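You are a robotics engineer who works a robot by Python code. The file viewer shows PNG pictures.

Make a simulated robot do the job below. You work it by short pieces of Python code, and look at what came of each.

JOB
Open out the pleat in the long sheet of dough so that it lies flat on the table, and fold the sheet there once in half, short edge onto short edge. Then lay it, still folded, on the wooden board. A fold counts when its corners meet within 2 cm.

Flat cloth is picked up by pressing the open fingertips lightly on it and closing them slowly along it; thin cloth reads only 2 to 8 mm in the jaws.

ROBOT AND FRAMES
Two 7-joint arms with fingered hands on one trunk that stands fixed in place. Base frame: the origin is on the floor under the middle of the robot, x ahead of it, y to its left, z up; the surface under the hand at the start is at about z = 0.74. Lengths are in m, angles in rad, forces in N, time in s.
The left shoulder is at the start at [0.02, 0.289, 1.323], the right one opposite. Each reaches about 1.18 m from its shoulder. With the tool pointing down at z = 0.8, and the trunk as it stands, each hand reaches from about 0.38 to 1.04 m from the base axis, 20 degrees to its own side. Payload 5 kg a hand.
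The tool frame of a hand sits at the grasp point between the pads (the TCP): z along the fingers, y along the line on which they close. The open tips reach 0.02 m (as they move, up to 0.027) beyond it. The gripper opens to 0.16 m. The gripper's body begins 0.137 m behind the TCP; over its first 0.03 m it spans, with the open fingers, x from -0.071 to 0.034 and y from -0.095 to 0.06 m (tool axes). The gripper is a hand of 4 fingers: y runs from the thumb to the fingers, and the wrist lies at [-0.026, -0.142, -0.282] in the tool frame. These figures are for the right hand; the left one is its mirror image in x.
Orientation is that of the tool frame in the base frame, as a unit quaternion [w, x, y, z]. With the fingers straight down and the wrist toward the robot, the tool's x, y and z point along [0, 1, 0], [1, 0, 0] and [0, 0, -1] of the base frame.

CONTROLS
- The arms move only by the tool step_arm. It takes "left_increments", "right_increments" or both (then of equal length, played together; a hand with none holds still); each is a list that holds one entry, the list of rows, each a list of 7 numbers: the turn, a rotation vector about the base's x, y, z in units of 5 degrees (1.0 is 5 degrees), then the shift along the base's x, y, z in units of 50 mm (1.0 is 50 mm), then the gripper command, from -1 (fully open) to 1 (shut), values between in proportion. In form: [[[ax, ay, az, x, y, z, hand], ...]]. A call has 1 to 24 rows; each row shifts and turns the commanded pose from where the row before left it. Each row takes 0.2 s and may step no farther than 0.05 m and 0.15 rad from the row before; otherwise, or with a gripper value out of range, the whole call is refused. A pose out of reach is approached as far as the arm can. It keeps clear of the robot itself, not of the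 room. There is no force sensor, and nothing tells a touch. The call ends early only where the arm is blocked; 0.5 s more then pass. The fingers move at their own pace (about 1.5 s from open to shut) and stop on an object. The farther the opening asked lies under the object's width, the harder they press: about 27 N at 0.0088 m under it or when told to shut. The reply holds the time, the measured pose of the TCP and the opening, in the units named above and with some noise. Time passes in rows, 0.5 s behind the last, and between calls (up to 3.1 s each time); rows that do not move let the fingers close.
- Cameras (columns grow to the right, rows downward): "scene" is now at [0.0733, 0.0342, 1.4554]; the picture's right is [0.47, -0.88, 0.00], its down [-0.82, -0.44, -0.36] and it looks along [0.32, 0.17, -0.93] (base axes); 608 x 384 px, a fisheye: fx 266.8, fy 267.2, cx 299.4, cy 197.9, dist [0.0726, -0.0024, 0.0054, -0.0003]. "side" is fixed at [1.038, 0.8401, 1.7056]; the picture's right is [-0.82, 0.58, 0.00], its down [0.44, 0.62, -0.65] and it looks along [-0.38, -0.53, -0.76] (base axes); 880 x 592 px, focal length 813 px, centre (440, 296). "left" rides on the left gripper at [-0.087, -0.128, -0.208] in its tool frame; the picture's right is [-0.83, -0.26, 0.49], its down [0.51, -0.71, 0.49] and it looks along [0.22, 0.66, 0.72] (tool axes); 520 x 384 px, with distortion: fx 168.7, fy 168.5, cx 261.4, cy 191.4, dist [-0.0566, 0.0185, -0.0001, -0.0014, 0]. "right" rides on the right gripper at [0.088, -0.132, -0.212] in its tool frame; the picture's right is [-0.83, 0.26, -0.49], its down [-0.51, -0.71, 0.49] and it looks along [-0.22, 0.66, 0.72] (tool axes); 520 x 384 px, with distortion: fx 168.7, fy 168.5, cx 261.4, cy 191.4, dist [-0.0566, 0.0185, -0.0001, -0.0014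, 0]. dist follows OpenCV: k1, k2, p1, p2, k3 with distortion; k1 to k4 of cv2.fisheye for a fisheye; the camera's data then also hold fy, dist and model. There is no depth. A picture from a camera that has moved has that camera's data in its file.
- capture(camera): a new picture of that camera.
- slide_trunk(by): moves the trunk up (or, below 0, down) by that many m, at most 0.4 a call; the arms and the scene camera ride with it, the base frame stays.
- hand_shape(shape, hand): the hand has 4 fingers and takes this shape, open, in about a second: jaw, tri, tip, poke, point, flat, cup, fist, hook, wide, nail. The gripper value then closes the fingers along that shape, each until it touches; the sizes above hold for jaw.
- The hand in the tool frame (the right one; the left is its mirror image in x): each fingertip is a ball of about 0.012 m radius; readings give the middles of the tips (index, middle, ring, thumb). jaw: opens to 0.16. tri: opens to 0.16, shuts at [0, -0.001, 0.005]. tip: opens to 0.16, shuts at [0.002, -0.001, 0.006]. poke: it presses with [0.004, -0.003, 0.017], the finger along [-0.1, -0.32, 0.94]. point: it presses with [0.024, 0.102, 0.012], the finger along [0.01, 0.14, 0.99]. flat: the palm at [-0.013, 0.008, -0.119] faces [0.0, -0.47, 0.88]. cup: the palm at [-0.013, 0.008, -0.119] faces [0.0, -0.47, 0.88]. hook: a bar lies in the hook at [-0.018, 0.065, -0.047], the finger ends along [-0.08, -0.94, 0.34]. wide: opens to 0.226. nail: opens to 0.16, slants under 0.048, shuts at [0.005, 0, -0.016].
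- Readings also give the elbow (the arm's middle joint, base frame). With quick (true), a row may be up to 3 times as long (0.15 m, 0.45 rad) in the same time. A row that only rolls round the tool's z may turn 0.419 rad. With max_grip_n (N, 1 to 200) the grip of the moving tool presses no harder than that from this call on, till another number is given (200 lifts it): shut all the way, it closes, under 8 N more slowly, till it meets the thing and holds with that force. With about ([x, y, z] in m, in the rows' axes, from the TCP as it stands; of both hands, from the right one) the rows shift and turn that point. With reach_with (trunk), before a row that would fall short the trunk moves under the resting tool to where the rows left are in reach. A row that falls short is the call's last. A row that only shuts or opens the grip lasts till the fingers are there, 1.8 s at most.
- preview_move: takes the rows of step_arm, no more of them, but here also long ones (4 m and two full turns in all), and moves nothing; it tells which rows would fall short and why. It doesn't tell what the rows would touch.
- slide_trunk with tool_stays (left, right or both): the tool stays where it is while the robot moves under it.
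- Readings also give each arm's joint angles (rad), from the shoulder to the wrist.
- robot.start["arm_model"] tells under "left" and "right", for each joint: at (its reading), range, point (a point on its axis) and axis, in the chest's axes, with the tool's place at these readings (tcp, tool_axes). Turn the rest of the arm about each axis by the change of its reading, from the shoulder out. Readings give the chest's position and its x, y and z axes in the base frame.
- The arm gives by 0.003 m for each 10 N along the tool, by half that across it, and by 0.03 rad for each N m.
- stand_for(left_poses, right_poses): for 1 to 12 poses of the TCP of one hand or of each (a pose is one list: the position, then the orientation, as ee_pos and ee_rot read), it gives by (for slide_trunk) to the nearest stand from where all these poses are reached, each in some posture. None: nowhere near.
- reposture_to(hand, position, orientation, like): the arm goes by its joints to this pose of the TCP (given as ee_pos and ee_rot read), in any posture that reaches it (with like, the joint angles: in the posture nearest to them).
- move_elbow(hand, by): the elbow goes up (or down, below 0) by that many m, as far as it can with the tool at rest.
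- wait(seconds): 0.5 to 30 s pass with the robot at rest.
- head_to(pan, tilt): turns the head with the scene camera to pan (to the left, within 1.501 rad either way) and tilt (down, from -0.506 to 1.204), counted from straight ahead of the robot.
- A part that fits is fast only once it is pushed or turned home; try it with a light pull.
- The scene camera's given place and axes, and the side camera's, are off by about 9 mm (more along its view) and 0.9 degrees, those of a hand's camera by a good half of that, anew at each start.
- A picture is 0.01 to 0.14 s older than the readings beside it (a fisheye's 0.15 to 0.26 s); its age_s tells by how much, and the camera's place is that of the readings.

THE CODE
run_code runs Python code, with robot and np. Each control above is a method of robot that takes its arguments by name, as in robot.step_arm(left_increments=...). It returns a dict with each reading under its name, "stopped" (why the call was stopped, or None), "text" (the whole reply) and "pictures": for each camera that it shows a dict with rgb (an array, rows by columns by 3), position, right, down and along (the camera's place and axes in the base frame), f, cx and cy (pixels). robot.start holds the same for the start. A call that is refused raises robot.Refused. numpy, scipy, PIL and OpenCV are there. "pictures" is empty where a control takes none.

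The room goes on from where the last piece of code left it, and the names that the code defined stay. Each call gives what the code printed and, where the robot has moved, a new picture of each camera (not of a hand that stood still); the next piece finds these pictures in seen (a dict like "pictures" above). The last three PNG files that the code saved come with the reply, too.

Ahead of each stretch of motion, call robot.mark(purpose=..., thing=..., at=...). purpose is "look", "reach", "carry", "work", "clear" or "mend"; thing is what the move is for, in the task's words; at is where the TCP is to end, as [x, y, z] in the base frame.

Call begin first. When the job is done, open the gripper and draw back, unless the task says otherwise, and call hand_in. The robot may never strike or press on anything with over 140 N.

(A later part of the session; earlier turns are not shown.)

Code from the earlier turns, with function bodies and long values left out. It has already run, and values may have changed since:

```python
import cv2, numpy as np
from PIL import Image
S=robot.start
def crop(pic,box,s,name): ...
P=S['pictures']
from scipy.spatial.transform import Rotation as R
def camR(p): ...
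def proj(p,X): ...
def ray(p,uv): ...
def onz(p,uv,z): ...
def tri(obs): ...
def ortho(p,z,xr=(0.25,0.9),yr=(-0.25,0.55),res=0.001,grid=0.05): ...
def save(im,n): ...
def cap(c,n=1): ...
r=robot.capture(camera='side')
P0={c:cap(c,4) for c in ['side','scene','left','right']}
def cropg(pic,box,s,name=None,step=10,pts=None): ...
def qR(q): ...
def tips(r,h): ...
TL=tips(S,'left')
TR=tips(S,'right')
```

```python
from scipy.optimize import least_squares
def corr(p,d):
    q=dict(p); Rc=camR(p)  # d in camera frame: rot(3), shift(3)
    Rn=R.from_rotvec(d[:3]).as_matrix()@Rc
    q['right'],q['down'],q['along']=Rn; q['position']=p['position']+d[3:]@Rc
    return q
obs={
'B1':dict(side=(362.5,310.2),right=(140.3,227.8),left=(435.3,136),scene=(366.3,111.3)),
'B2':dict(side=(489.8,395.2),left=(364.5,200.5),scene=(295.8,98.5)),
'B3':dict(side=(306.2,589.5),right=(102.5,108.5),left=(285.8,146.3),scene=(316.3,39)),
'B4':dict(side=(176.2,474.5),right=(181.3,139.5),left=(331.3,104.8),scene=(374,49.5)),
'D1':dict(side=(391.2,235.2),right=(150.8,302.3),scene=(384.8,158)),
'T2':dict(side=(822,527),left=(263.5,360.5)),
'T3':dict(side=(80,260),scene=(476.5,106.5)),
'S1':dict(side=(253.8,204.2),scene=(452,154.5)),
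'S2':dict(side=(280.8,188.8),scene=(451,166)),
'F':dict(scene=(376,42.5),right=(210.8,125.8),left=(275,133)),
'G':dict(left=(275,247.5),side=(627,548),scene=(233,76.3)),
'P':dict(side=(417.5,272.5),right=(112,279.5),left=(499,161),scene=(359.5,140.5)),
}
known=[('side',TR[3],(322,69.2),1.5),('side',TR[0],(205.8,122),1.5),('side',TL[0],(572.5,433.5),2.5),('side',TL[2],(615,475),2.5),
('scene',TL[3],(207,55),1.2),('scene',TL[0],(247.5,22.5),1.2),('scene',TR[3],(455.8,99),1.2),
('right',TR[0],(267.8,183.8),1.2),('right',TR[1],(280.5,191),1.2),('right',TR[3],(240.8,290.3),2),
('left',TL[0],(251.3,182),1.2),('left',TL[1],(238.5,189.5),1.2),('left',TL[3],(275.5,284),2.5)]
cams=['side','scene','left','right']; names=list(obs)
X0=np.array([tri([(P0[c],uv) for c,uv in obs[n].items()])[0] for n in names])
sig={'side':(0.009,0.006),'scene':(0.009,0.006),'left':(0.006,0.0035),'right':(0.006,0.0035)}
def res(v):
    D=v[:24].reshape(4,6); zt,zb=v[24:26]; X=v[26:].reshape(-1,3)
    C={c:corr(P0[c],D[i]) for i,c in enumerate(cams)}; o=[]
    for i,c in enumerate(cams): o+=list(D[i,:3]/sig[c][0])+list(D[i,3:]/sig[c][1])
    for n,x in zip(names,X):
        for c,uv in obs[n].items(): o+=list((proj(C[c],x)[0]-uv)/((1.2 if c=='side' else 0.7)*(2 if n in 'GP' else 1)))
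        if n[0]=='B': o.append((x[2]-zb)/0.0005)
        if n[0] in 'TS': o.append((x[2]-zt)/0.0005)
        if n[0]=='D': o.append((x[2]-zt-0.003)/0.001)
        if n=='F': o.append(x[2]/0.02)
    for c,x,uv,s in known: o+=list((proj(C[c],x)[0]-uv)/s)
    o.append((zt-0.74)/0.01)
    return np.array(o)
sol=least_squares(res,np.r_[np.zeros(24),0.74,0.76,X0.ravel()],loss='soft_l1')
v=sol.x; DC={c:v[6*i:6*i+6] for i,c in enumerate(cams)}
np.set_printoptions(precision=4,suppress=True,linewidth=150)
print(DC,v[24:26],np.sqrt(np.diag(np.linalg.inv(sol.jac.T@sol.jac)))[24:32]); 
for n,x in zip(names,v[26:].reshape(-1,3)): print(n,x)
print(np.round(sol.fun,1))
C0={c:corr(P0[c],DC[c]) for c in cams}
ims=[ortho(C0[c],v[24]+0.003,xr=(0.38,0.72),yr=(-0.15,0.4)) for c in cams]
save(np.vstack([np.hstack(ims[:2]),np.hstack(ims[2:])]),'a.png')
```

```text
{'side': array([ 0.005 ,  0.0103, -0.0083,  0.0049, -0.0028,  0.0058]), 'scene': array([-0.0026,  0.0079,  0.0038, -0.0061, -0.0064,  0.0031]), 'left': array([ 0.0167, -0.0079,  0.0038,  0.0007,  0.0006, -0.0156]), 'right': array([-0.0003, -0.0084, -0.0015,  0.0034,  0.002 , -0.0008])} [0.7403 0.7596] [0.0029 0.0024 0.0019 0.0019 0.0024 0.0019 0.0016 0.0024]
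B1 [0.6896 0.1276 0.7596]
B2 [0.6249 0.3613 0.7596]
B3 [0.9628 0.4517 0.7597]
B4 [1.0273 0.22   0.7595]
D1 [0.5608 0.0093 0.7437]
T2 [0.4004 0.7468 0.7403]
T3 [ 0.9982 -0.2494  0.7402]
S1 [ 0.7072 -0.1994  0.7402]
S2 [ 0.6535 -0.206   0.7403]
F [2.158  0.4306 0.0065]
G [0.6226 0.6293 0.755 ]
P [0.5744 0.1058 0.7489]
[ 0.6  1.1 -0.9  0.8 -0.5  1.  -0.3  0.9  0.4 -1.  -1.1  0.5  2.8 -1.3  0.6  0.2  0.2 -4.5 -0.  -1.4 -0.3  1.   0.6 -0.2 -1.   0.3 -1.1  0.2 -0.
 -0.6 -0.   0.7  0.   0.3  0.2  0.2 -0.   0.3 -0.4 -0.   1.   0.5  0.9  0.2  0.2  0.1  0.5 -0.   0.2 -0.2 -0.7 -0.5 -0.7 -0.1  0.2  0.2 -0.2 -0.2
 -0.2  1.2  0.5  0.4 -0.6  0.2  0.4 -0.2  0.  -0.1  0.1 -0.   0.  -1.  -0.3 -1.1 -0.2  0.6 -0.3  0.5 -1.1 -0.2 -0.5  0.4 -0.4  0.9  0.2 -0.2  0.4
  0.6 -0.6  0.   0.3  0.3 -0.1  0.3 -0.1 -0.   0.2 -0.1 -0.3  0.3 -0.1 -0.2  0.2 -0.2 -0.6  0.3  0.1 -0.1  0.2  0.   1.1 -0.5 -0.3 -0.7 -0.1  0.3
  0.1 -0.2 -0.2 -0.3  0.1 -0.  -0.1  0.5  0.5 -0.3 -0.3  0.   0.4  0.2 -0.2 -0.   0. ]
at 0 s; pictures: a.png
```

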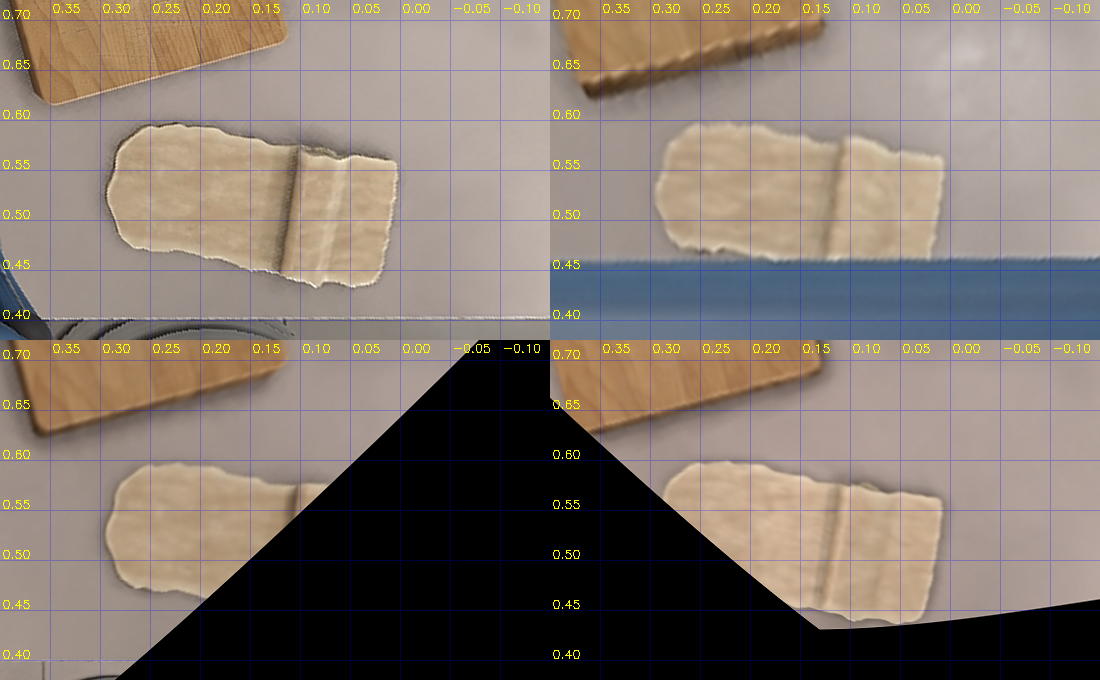

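```python
from scipy.spatial.transform import Slerp
ZT=0.740
R0=R.from_matrix(np.array([[0,1,0],[1,0,0],[0,0,-1]]).T)
def ori(yaw,tilt=0):
    # yaw: heading of tool y (deg); tilt>0: fingers' direction (tool z) leans toward tool +y
    return R.from_euler('z',yaw,degrees=True)*R0*R.from_euler('x',-tilt,degrees=True)
def quat(r): q=r.as_quat(); return [q[3],q[0],q[1],q[2]]
cmd={h:dict(p=np.array(S[h+'_ee_pos']),r=qR(S[h+'_ee_rot']),g=0.16) for h in ['left','right']}
def gv(gap): return float(np.clip(1-2*gap/0.16,-1,1))
def rows_from(h,poses):
    p,r=cmd[h]['p'],cmd[h]['r']; rows=[]
    for P_,R_,g in poses:
        rows.append([float(a) for a in np.r_[(R_*r.inv()).as_rotvec()/np.radians(5),(np.array(P_)-p)/0.05,gv(g)]]); p,r=np.array(P_),R_
    return rows
def seg(a,b,n,ease=True):
    sl=Slerp([0,1],R.concatenate([a[1],b[1]])); o=[]
    for i in range(1,n+1):
        t=i/n
        if ease: t=0.5*t+0.5*(3*t*t-2*t**3)
        o.append((np.array(a[0])*(1-t)+np.array(b[0])*t,sl(t),a[2]*(1-t)+b[2]*t))
    return o
def cur(h): return (cmd[h]['p'].copy(),cmd[h]['r'],cmd[h]['g'])
last=S
def report(h,r):
    p=np.array(r[h+'_ee_pos']); e=(qR(r[h+'_ee_rot'])*cmd[h]['r'].inv()).as_rotvec()
    print('t',r['clock'],'stop',r['stopped'],'pos',p,'err',p-cmd[h]['p'],'rot err',e,'gap',r[h+'_finger_gap'])
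    print(' tips tool',r[h+'_fingertips']); print(' tips base',tips(r,h).round(4).tolist())
def go(h,poses,**kw):
    global last
    rows=rows_from(h,poses)
    r=robot.step_arm(**{h+'_increments':[rows]},**kw); last=r
    cmd[h]=dict(p=np.array(poses[-1][0]),r=poses[-1][1],g=poses[-1][2])
    report(h,r); return r
def prev(h,poses):
    r=robot.preview_move(**{h+'_increments':[rows_from(h,poses)]}); print(r['text']); return r
print(ori(83,20).as_matrix())
YAW=82.7; u=np.array([np.cos(np.radians(YAW)),np.sin(np.radians(YAW)),0]); w=np.array([u[1],-u[0],0])
E=np.array([0.497,0.011,0])
pre=(E+u*0.022+[0,0,0.83],ori(YAW),0.05)
prev('right',seg(cur('right'),pre,13)+[(E+u*0.022+[0,0,0.755],ori(YAW),0.05),(E-u*0.1+[0,0,0.78],ori(YAW),0.0),(E+u*0.1+[0,0,0.93],ori(YAW,-10),0.0),(E+u*0.3+[0,0,0.78],ori(YAW,-45),0.0)])
save(ortho(C0['side'],0.744,xr=(0.41,0.62),yr=(-0.03,0.32),res=0.0003,grid=0.02),'a.png')
```

```text
[[-0.9925  0.1145  0.0417]
 [ 0.1219  0.9327  0.3395]
 [ 0.      0.342  -0.9397]]
right hand would fall short: row 17 (row 17: joint 2 at its end (1 is at the shoulder); short by 0.068 m and 0.175 rad; no clear posture reaches the last pose from here; it does with the tool turned by [0.524, -0.07, 0.0] rad about the base axes; with reach_with the robot looks for a place from which the rows are in reach)
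right fingertips at the last pose, as now bent (base frame): [[0.53, 0.37, 0.713], [0.56, 0.366, 0.712], [0.589, 0.367, 0.715], [0.525, 0.241, 0.845]]
at 0 s; pictures: scene, side, a.png
```

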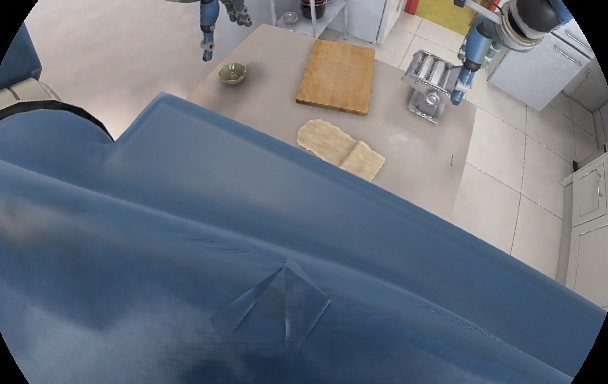

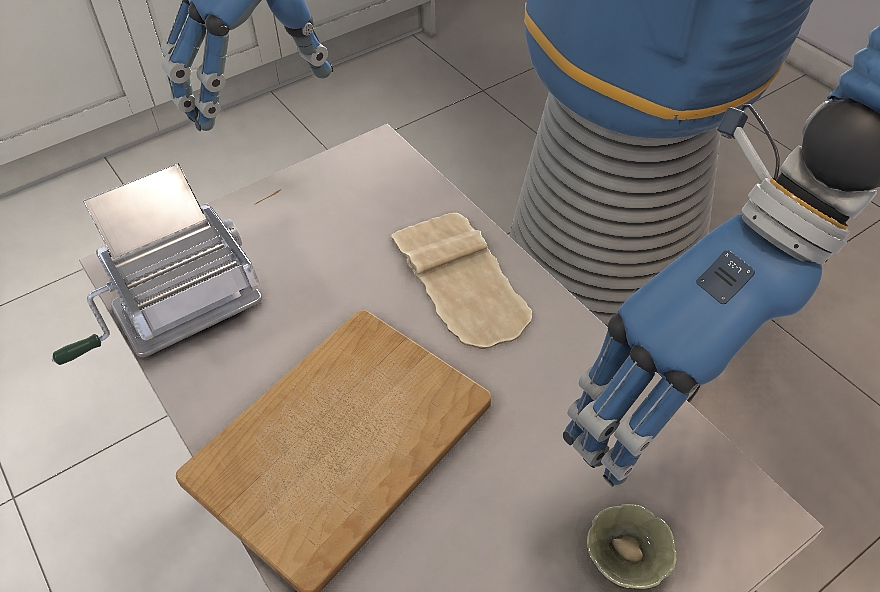

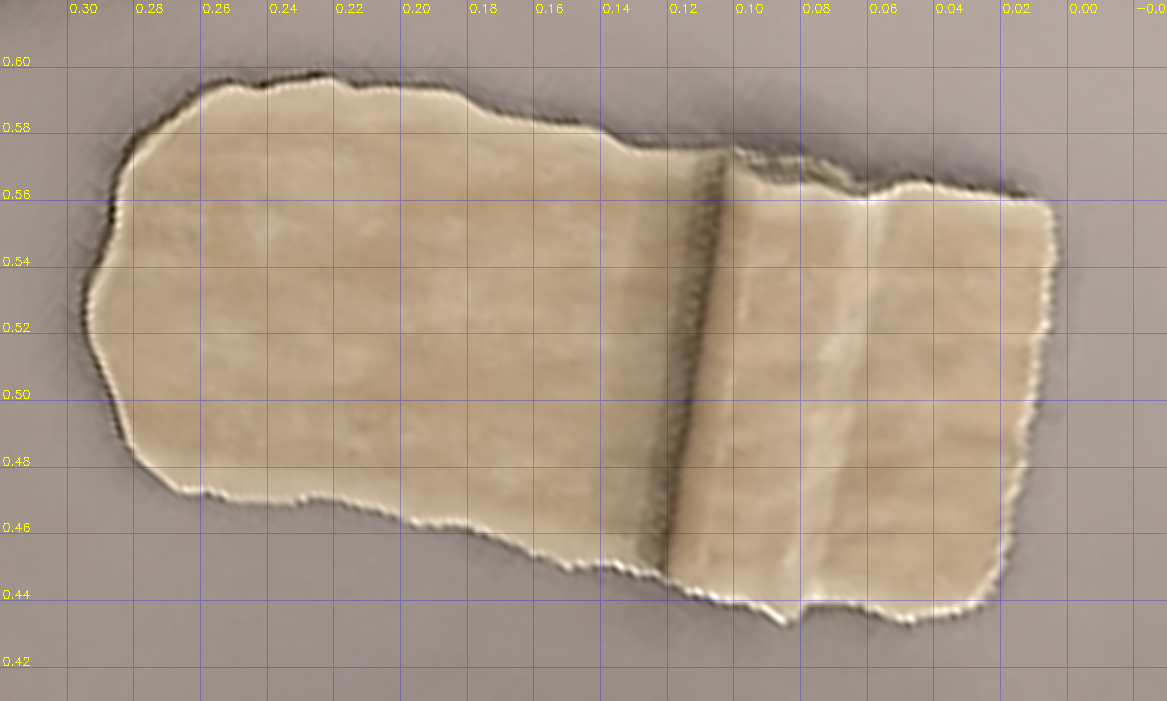

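```python
G1=E+u*0.022
robot.mark(purpose='reach',thing='right end of the sheet of dough',at=[float(G1[0]),float(G1[1]),0.76])
r=go('right',seg(cur('right'),(G1+[0,0,0.80],ori(YAW),0.04),14))
print(r['text'])
```

```text
t 4.3 stop None pos [0.4971 0.0314 0.8011] err [-0.0027 -0.0014  0.0011] rot err [ 0.0017 -0.0041 -0.0027] gap 0.0383
 tips tool [[0.0108, 0.0322, 0.007], [-0.0187, 0.0317, 0.006], [-0.048, 0.0332, -0.0008], [0.0004, -0.0337, 0.005]]
 tips base [[0.4906, 0.0647, 0.7941], [0.5198, 0.0604, 0.7952], [0.549, 0.0581, 0.8022], [0.4924, -0.002, 0.796]]
clock: 4.3
left_ee_pos: [0.5826, 0.5691, 0.9794]
left_ee_rot: [0.0, 0.707, 0.707, -0.001]
left_finger_gap: 0.1596
left_shape: jaw
left_fingertips: [[-0.0111, 0.0911, 0.0051], [0.0189, 0.0919, 0.0065], [0.0479, 0.0931, 0.0003], [0.0004, -0.0936, 0.0035]]
left_joint angles: [2.66, 0.649, -0.377, 2.028, -0.71, 0.147, -0.028]
left_elbow: [0.2089, 0.5689, 1.6169]
right_ee_pos: [0.4971, 0.0314, 0.8011]
right_ee_rot: [0.002, 0.065, 0.998, 0.001]
right_finger_gap: 0.0383
right_shape: jaw
right_fingertips: [[0.0108, 0.0322, 0.007], [-0.0187, 0.0317, 0.006], [-0.048, 0.0332, -0.0008], [0.0004, -0.0337, 0.005]]
right_joint angles: [1.852, 0.206, 0.606, 1.89, -0.223, 0.059, -1.251]
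right_elbow: [0.4535, -0.3639, 1.4173]
right joints allow a turn about the tool's z of: [6.109, -2.967]
trunk travel left (down, up): [-0.325, 0.365]
chest position: [0.009, 0.0037, 1.3229]
chest axes: [[1.0, 0.0, -0.0068], [0.0, 1.0, -0.0031], [0.0068, 0.0031, 1.0]]
head pan, tilt: [0.496, 1.196]
at 4 s; pictures: scene, right, side
```

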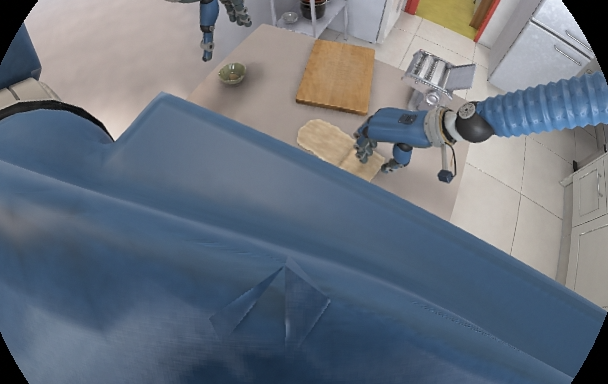

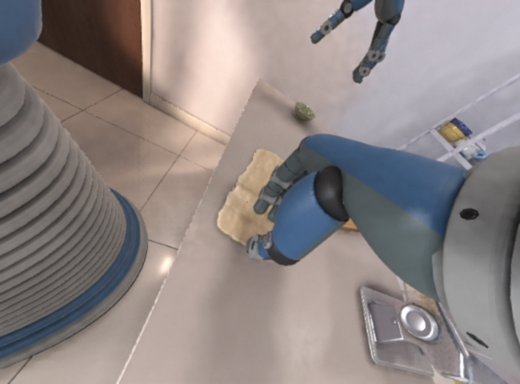

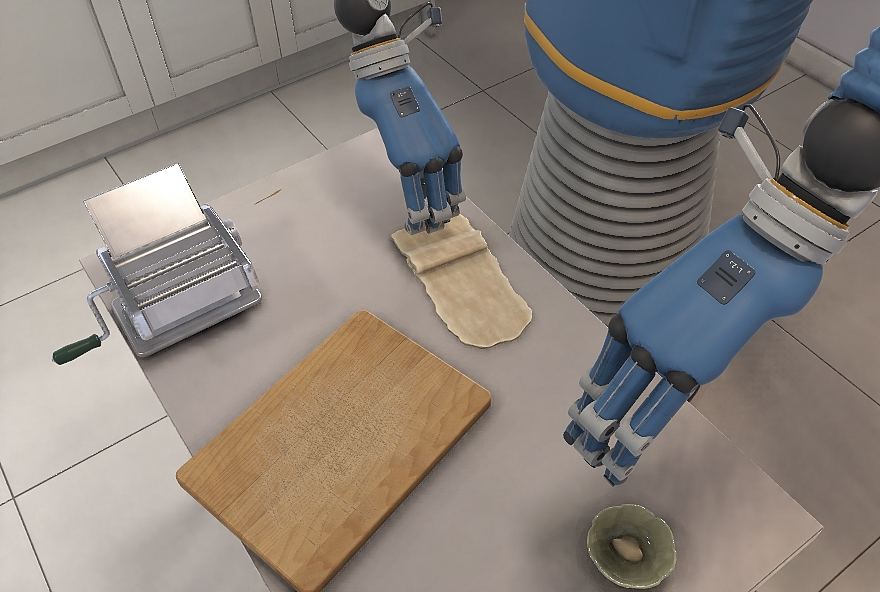

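```python
def ccap(c,n=3): return corr(cap(c,n),DC[c])
pr=ccap('right'); ps=ccap('side')
cropg(pr,(200,130,340,280),7,'a.png',pts=proj(pr,tips(last,'right')))
save(np.vstack([ortho(pr,0.744,xr=(0.38,0.62),yr=(-0.1,0.32),res=0.0005,grid=0.02),ortho(ps,0.744,xr=(0.38,0.62),yr=(-0.1,0.32),res=0.0005,grid=0.02)]),'b.png')
cropg(ps,(370,150,520,300),7,'c.png',pts=proj(ps,tips(last,'right')))
```

```text
at 4 s; pictures: a.png, b.png, c.png
```

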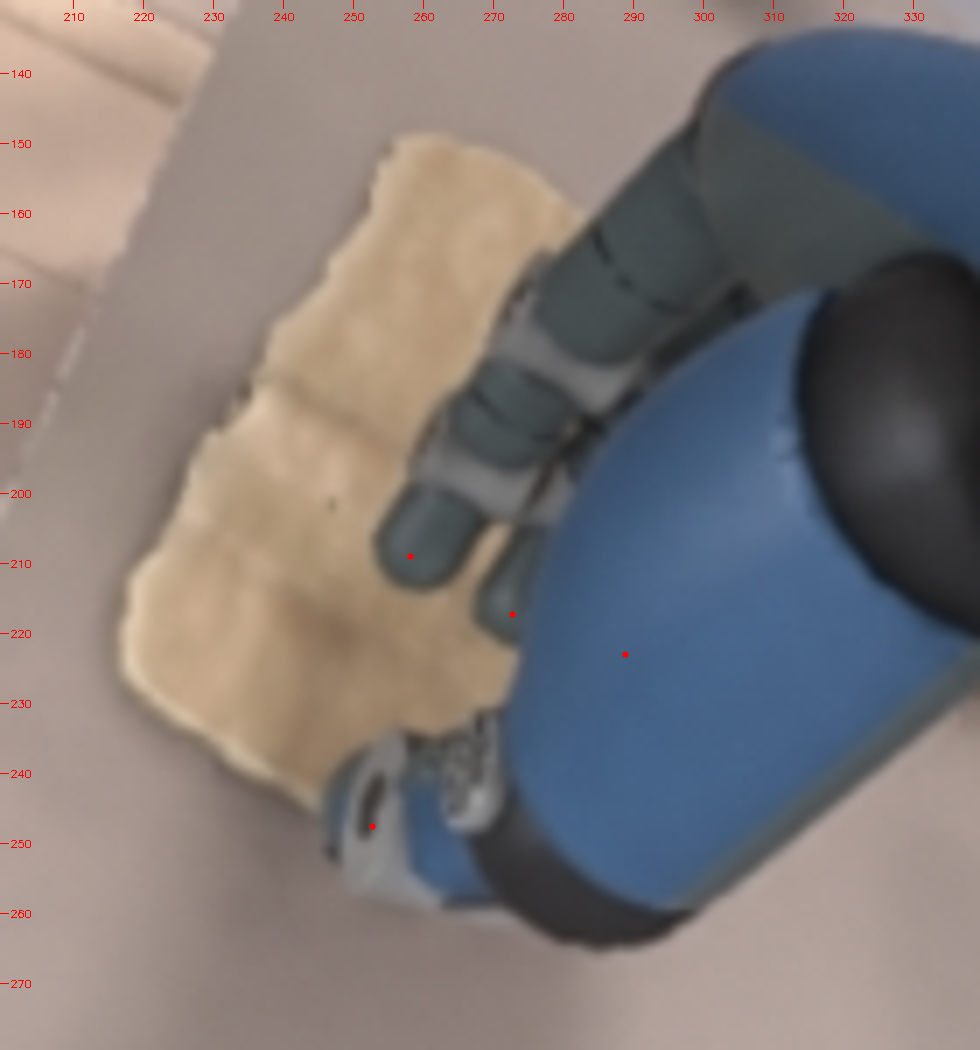

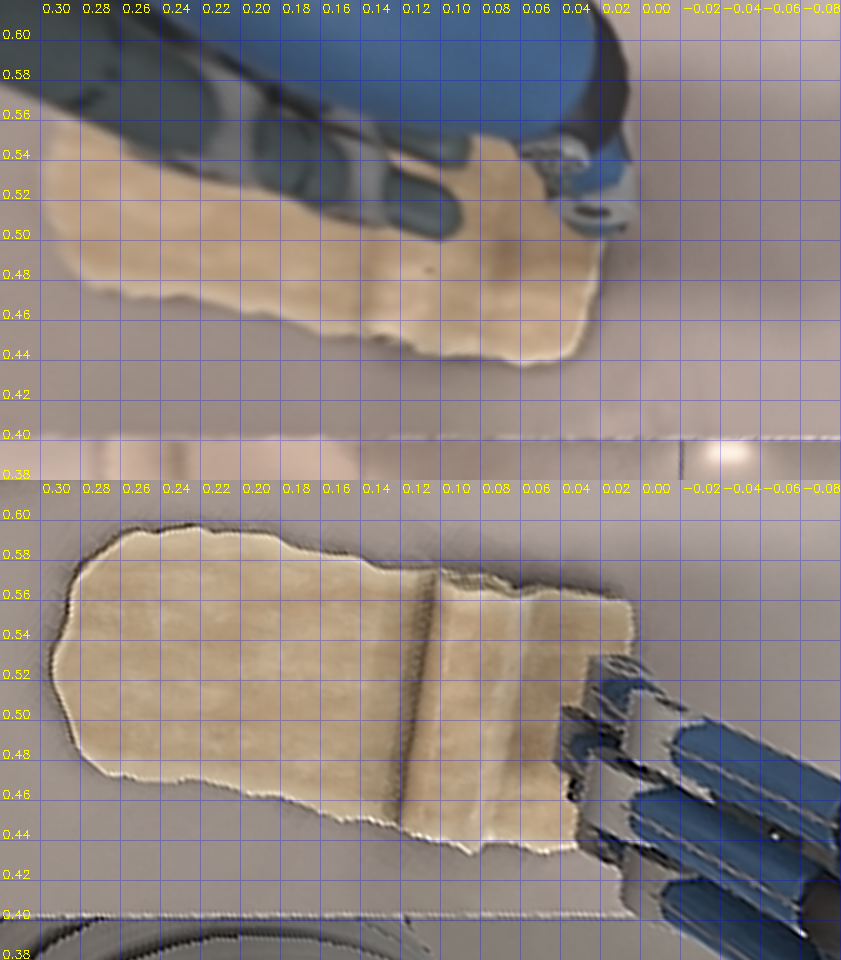

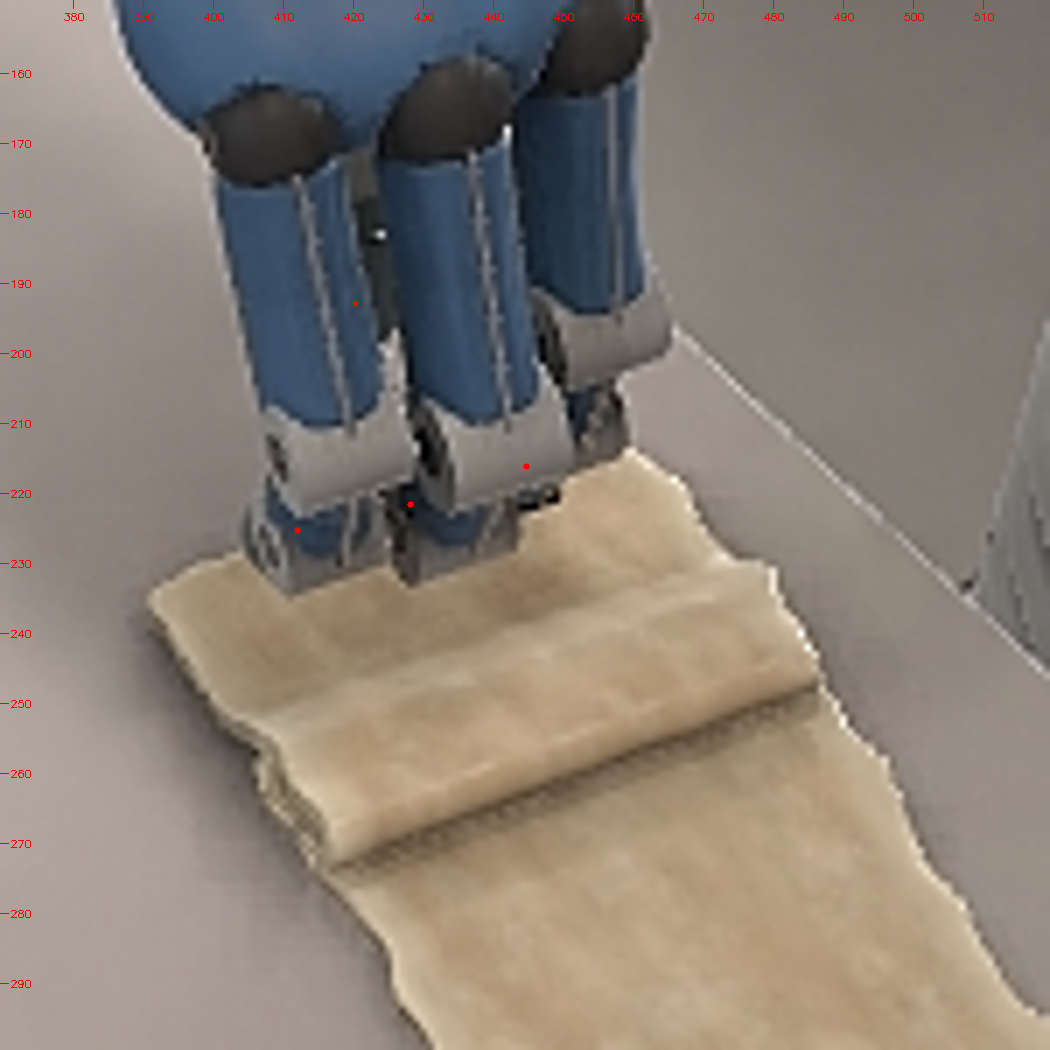

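```python
P1r=cap('right',4); r1=last
cropg(P1r,(230,10,400,140),7,'a.png',pts=proj(corr(P1r,DC['right']),np.r_[tips(last,'left'),[[0.4004,0.7468,0.7403],[0.6226,0.6293,0.755]]]))
def dmask(p,seed):
    im=cv2.GaussianBlur(p['rgb'],(0,0),0.6).astype(float)
    f=(im[...,0]-im[...,2])/(im.sum(2)+1)*3
    return f
for i,(p,box) in enumerate([(P1r,(200,130,340,280)),(P0['side'],(370,190,560,370))]):
    f=dmask(p,None); print(np.percentile(f[box[1]:box[3],box[0]:box[2]],[10,30,50,70,80,90]))
    q=dict(p); q['rgb']=np.dstack([np.clip(f*400,0,255).astype(np.uint8)]*3); cropg(q,box,5,'bc'[i]+'.png')
```

```text
[-0.6    -0.0467  0.1453  0.1618  0.2227  0.3288]
[0.1006 0.1242 0.1348 0.307  0.3312 0.3663]
at 4 s; pictures: a.png, b.png, c.png
```

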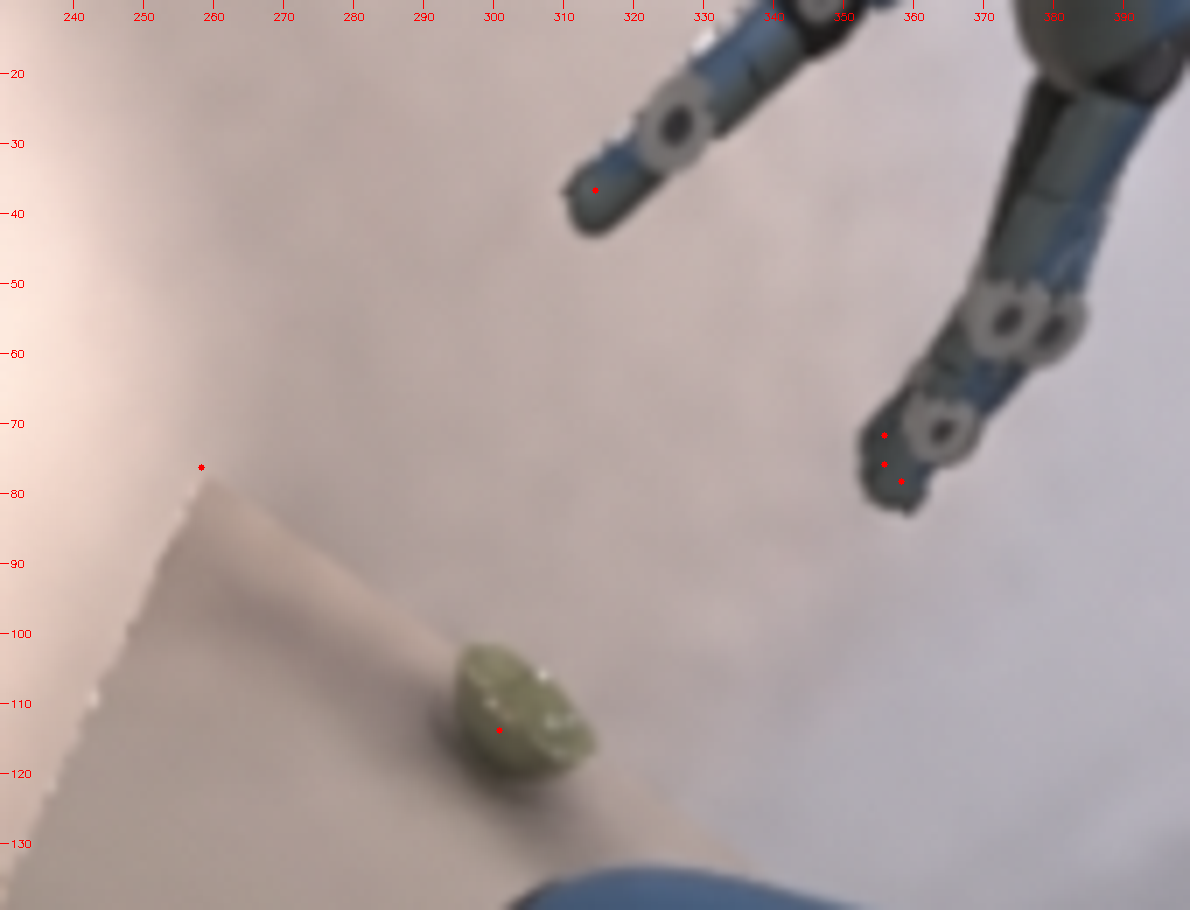

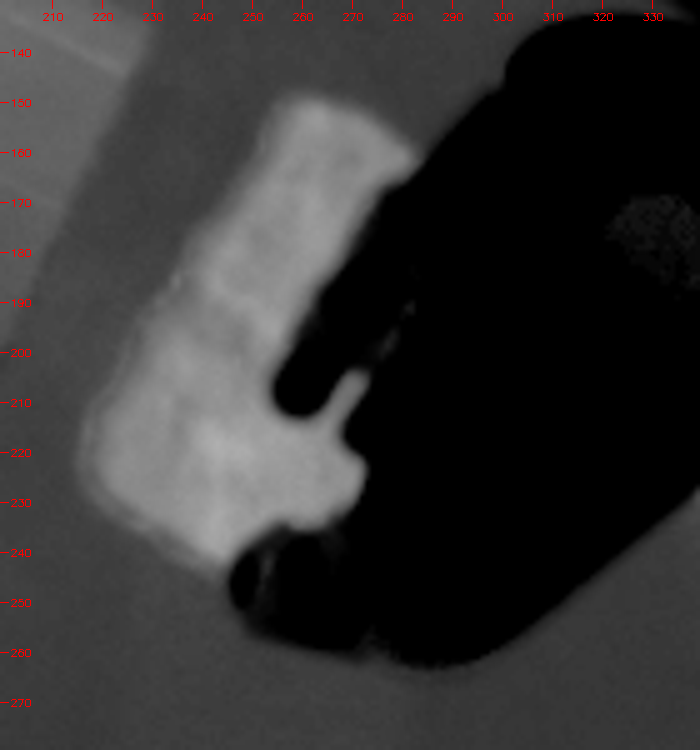

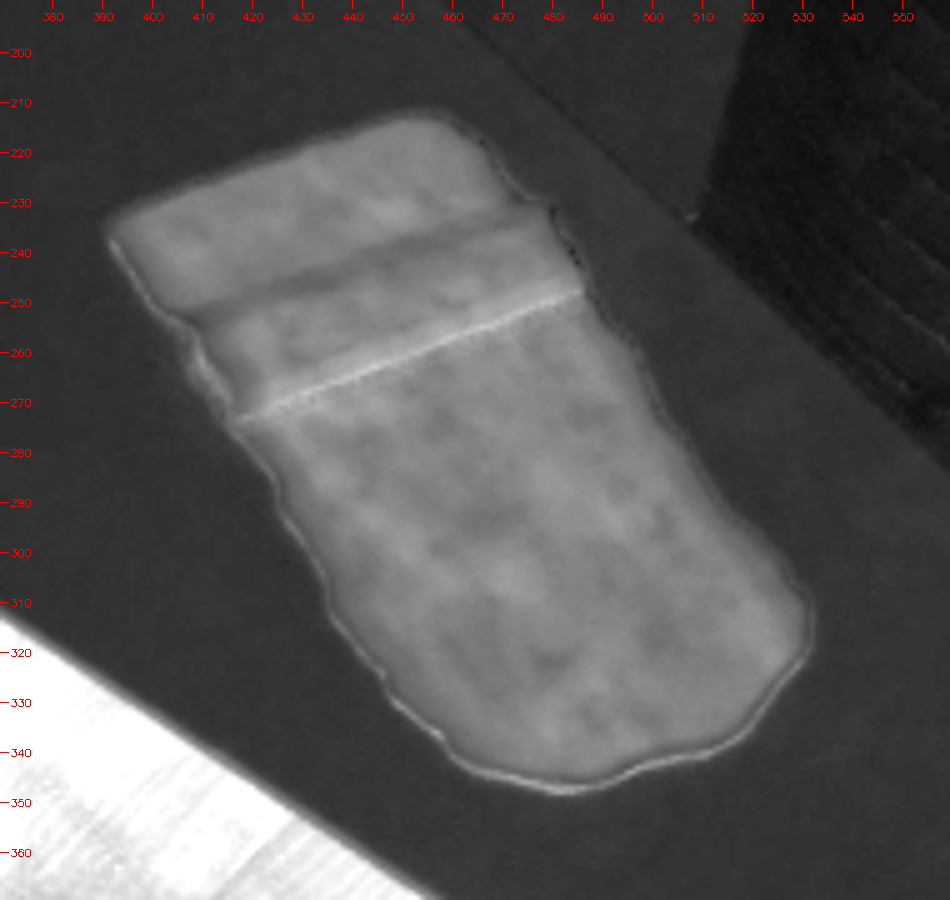

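```python
def outline(p,seed,thr=0.21,box=None,up=4):
    f=dmask(p,None).astype(np.float32); f=cv2.resize(f,None,fx=up,fy=up,interpolation=cv2.INTER_CUBIC)
    m=((f>thr)&(f<0.62)).astype(np.uint8); m=cv2.morphologyEx(m,cv2.MORPH_OPEN,np.ones((7,7),np.uint8)); n,l=cv2.connectedComponents(m)
    m=(l==l[int(seed[1]*up),int(seed[0]*up)]).astype(np.uint8)
    c=max(cv2.findContours(m,cv2.RETR_EXTERNAL,cv2.CHAIN_APPROX_NONE)[0],key=len)[:,0]
    return (c+0.5)/up-0.5
oS=outline(P0['side'],(470,300),thr=0.19)[::3]
o1=np.array([(220.9,231.6),(230.9,236.9),(243.8,244.9),(216.9,218),(218,212.4),(238.5,176.2),(246.6,167.4),(252.8,158),(260.9,148.5),(273.8,152.4),(281,158)])
o0=np.array([(480,1025),(540,945),(420,1100),(200,605),(100,612),(330,660),(560,818),(280,1165)])/4+[0,90]-0.5
def pd(poly,pts):
    c=poly[:,:2].astype(np.float32)*1000
    return np.array([cv2.pointPolygonTest(c,(float(x*1000),float(y*1000)),True) for x,y in pts[:,:2]])
from scipy.spatial import cKDTree
def sd(poly,pts):
    from scipy.ndimage import gaussian_filter1d as gf
    q=gf(poly[:,:2],2,axis=0,mode='wrap'); t=np.roll(q,-1,0)-np.roll(q,1,0); n=np.c_[t[:,1],-t[:,0]]; n/=np.linalg.norm(n,axis=1,keepdims=True)
    i=cKDTree(q).query(pts[:,:2])[1]; return ((pts[:,:2]-q[i])*n[i]).sum(1)
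TL1=tips(r1,'left');TR1=tips(r1,'right')
def res2(v):
    o=list(res(v[:-3])); D=v[:24].reshape(4,6); zt=v[24]; X=dict(zip(names,v[26:-3].reshape(-1,3)))
    c1=corr(P1r,D[3]+np.r_[v[-3:],0,0,0]); cs=corr(P0['side'],D[0]); c0=corr(P0['right'],D[3])
    o+=list(v[-3:]/0.002)
    for x,uv in [(TL1[3],(314.8,38.8)),(TL1[0],(357.8,78.3)),(X['T2'],(259,77.5)),(TR1[0],(259,207.5))]: o+=list((proj(c1,x)[0]-uv)/1.0)
    poly=onz(cs,oS,zt+0.003)
    o+=list(sd(poly,onz(c1,o1,zt+0.003))/0.0015)+list(sd(poly,onz(c0,o0,zt+0.003))/0.002)
    return np.array(o)
sol2=least_squares(res2,np.r_[v,0,0,0],loss='soft_l1',x_scale=0.01); v2=sol2.x
print(v2[:24].reshape(4,6),v2[24:26],v2[-3:],np.sqrt(np.diag(np.linalg.inv(sol2.jac.T@sol2.jac)))[24:32]); print(np.round(sol2.fun[-30:],1))
for n,x in zip(names,v2[26:-3].reshape(-1,3)): print(n,x)
DC={c:v2[6*i:6*i+6] for i,c in enumerate(cams)}
C0={c:corr(P0[c],DC[c]) for c in cams}
save(np.vstack([ortho(corr(P1r,DC['right']),v2[24]+0.003,xr=(0.38,0.62),yr=(-0.1,0.32),res=0.0005,grid=0.02),ortho(C0['side'],v2[24]+0.003,xr=(0.38,0.62),yr=(-0.1,0.32),res=0.0005,grid=0.02)]),'b.png')
```

```text
[[ 0.0096  0.0068 -0.0094  0.0021 -0.0074  0.0056]
 [-0.005   0.0094  0.0043 -0.0053 -0.0059  0.0058]
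 [ 0.0156 -0.0052  0.0012  0.0009  0.0008 -0.0161]
 [-0.0055 -0.0101 -0.0014  0.0024  0.0044 -0.0028]] [0.7425 0.7603] [0.0002 0.001  0.0003] [0.0014 0.002  0.0017 0.0019 0.002  0.0016 0.0016 0.002 ]
[ 0.1  0.5  0.1 -0.4 -0.7 -0.   0.9 -0.1 -0.7 -0.4  0.9 -0.4 -1.  -0.5  0.1  0.7  0.4  0.3 -0.7 -0.8 -0.3  0.3 -0.8 -1.1 -0.5 -0.3 -2.1  0.2 -0.2
 -0. ]
B1 [0.689  0.1292 0.7602]
B2 [0.6249 0.3626 0.7603]
B3 [0.9627 0.4527 0.7604]
B4 [1.027  0.2211 0.7602]
D1 [0.5604 0.0105 0.7456]
T2 [0.4014 0.7486 0.7424]
T3 [ 0.9961 -0.2452  0.7424]
S1 [ 0.7065 -0.1949  0.7424]
S2 [ 0.6529 -0.2014  0.7425]
F [2.1616 0.4346 0.0091]
G [0.623  0.6305 0.7557]
P [0.5741 0.1069 0.748 ]
at 4 s; pictures: b.png
```

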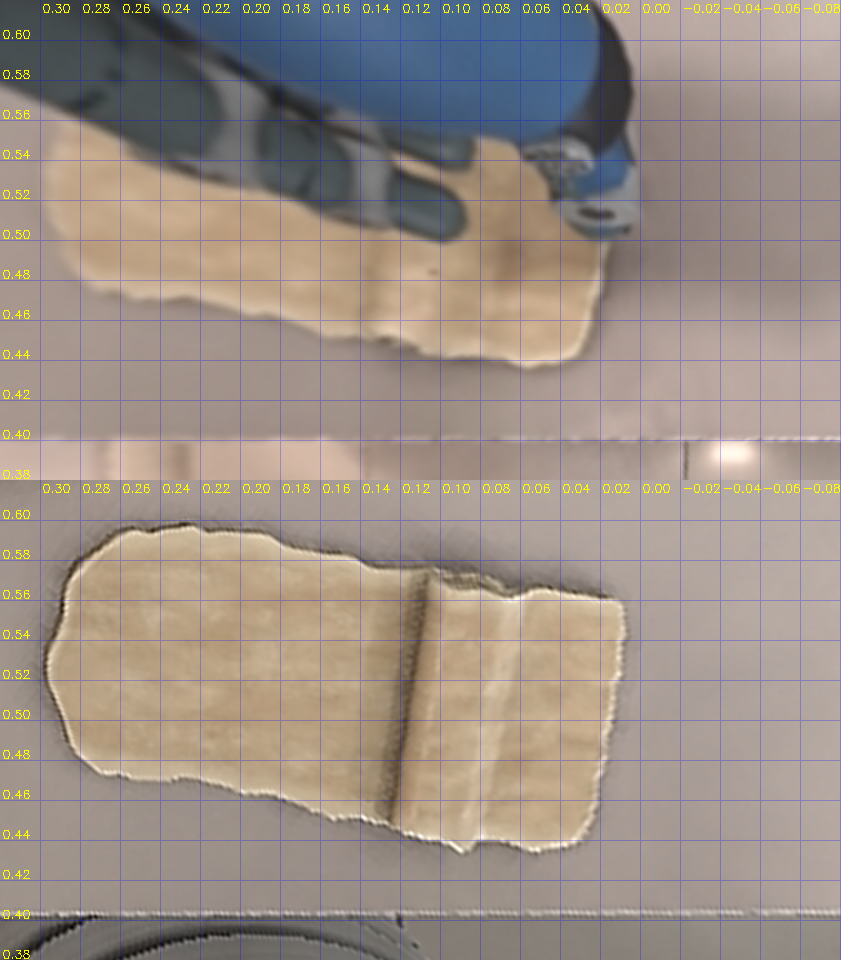

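```python
G1=np.array([0.5015,0.039,0])
robot.mark(purpose='reach',thing='right end of the sheet of dough',at=[0.5015,0.039,0.760])
a=cur('right'); b=(G1+[0,0,0.760],ori(YAW),0.04)
r=go('right',seg(a,b,5)+[b])
def look(h='right',box=(200,150,330,280),sbox=(360,150,540,330),n=2):
    pr=ccap(h,n); ps=ccap('side',n)
    A=cropg(pr,box,6,pts=None); B=cropg(ps,sbox,max(1,int(round(780/(sbox[3]-sbox[1])))))
    H=max(A.shape[0],B.shape[0]); pad=lambda x: np.pad(x,((0,H-x.shape[0]),(0,0),(0,0)))
    save(np.hstack([pad(A),pad(B)]),'a.png'); return pr,ps
pr,ps=look()
```

```text
t 6.1 stop None pos [0.4989 0.0389 0.7634] err [-0.0026 -0.0001  0.0034] rot err [0.0041 0.0017 0.0013] gap 0.0392
 tips tool [[0.0114, 0.0313, 0.0066], [-0.019, 0.032, 0.0054], [-0.048, 0.0332, -0.0008], [0.0004, -0.0337, 0.005]]
 tips base [[0.4915, 0.0714, 0.7569], [0.5218, 0.0683, 0.7581], [0.5507, 0.0658, 0.7642], [0.4943, 0.0055, 0.7583]]
at 6 s; pictures: scene, right, side, a.png
```

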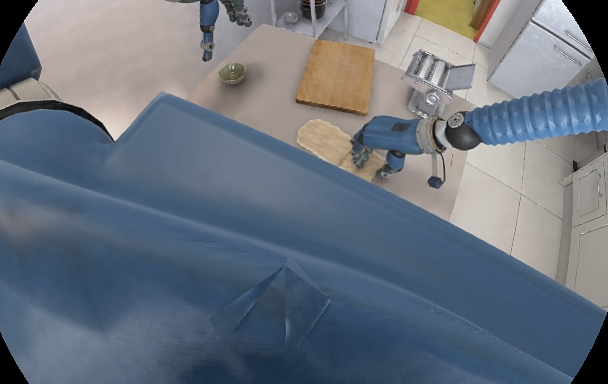

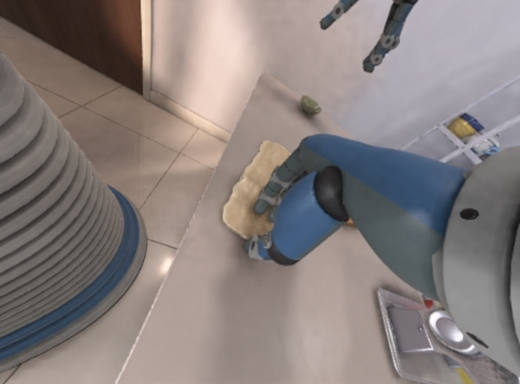

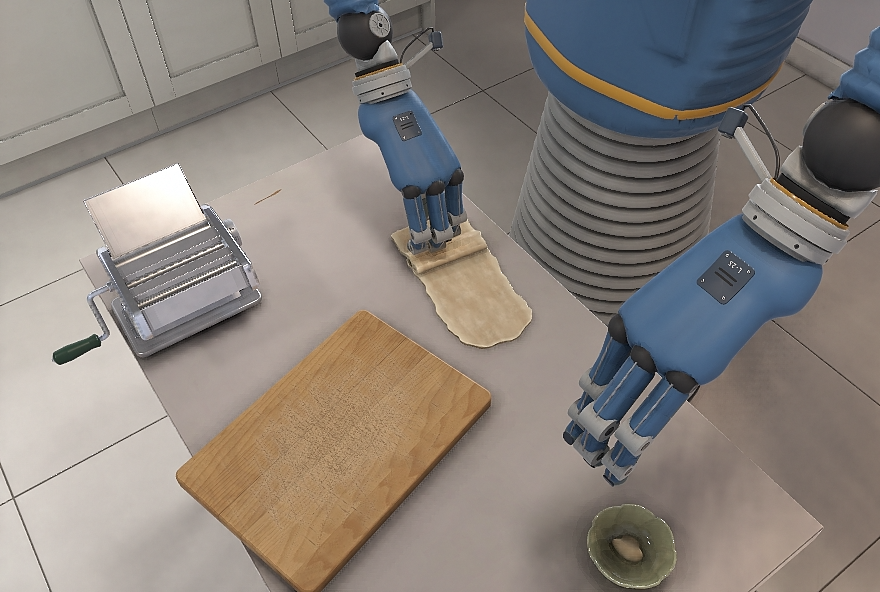

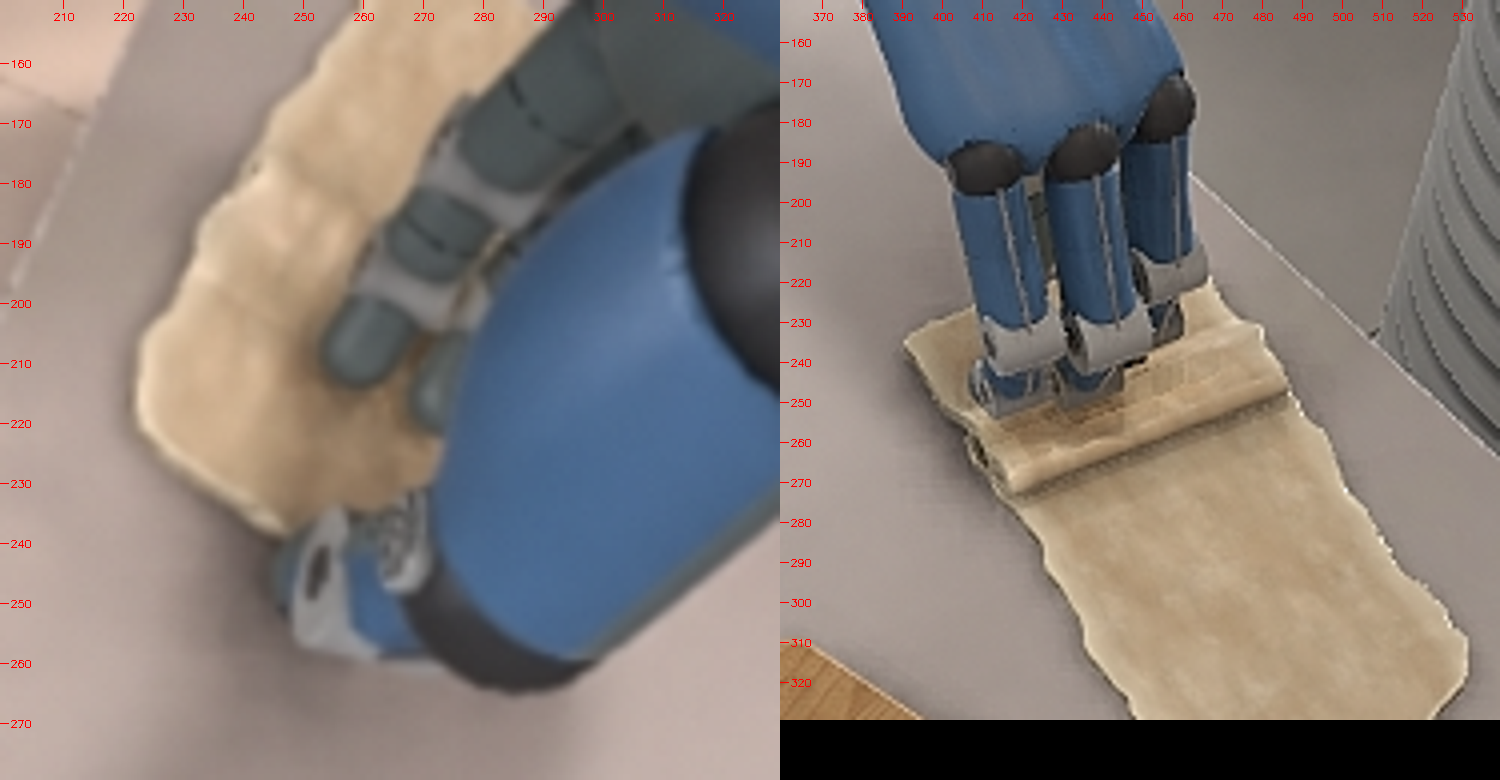

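```python
a=cur('right')
b=(G1-u*0.003+[0,0,0.759],ori(YAW,6),0.034)
c=(G1-u*0.020+[0,0,0.7575],ori(YAW,6),0.0)
robot.mark(purpose='reach',thing='right end of the sheet of dough',at=c[0].tolist())
r=go('right',seg(a,b,2,False)+seg(b,c,9,False)+[c])
pr,ps=look()
```

```text
t 9.2 stop None pos [0.499  0.0192 0.7612] err [0.     0.     0.0037] rot err [ 0.0075 -0.0019  0.001 ] gap 0.0068
 tips tool [[0.0111, 0.0136, 0.0045], [-0.0196, 0.0131, 0.005], [-0.0482, 0.0118, 0.0006], [0.0019, -0.0016, 0.0002]]
 tips base [[0.4898, 0.0345, 0.7582], [0.5202, 0.0302, 0.7577], [0.5483, 0.0248, 0.762], [0.4969, 0.0179, 0.7608]]
at 9 s; pictures: scene, right, side, a.png
```

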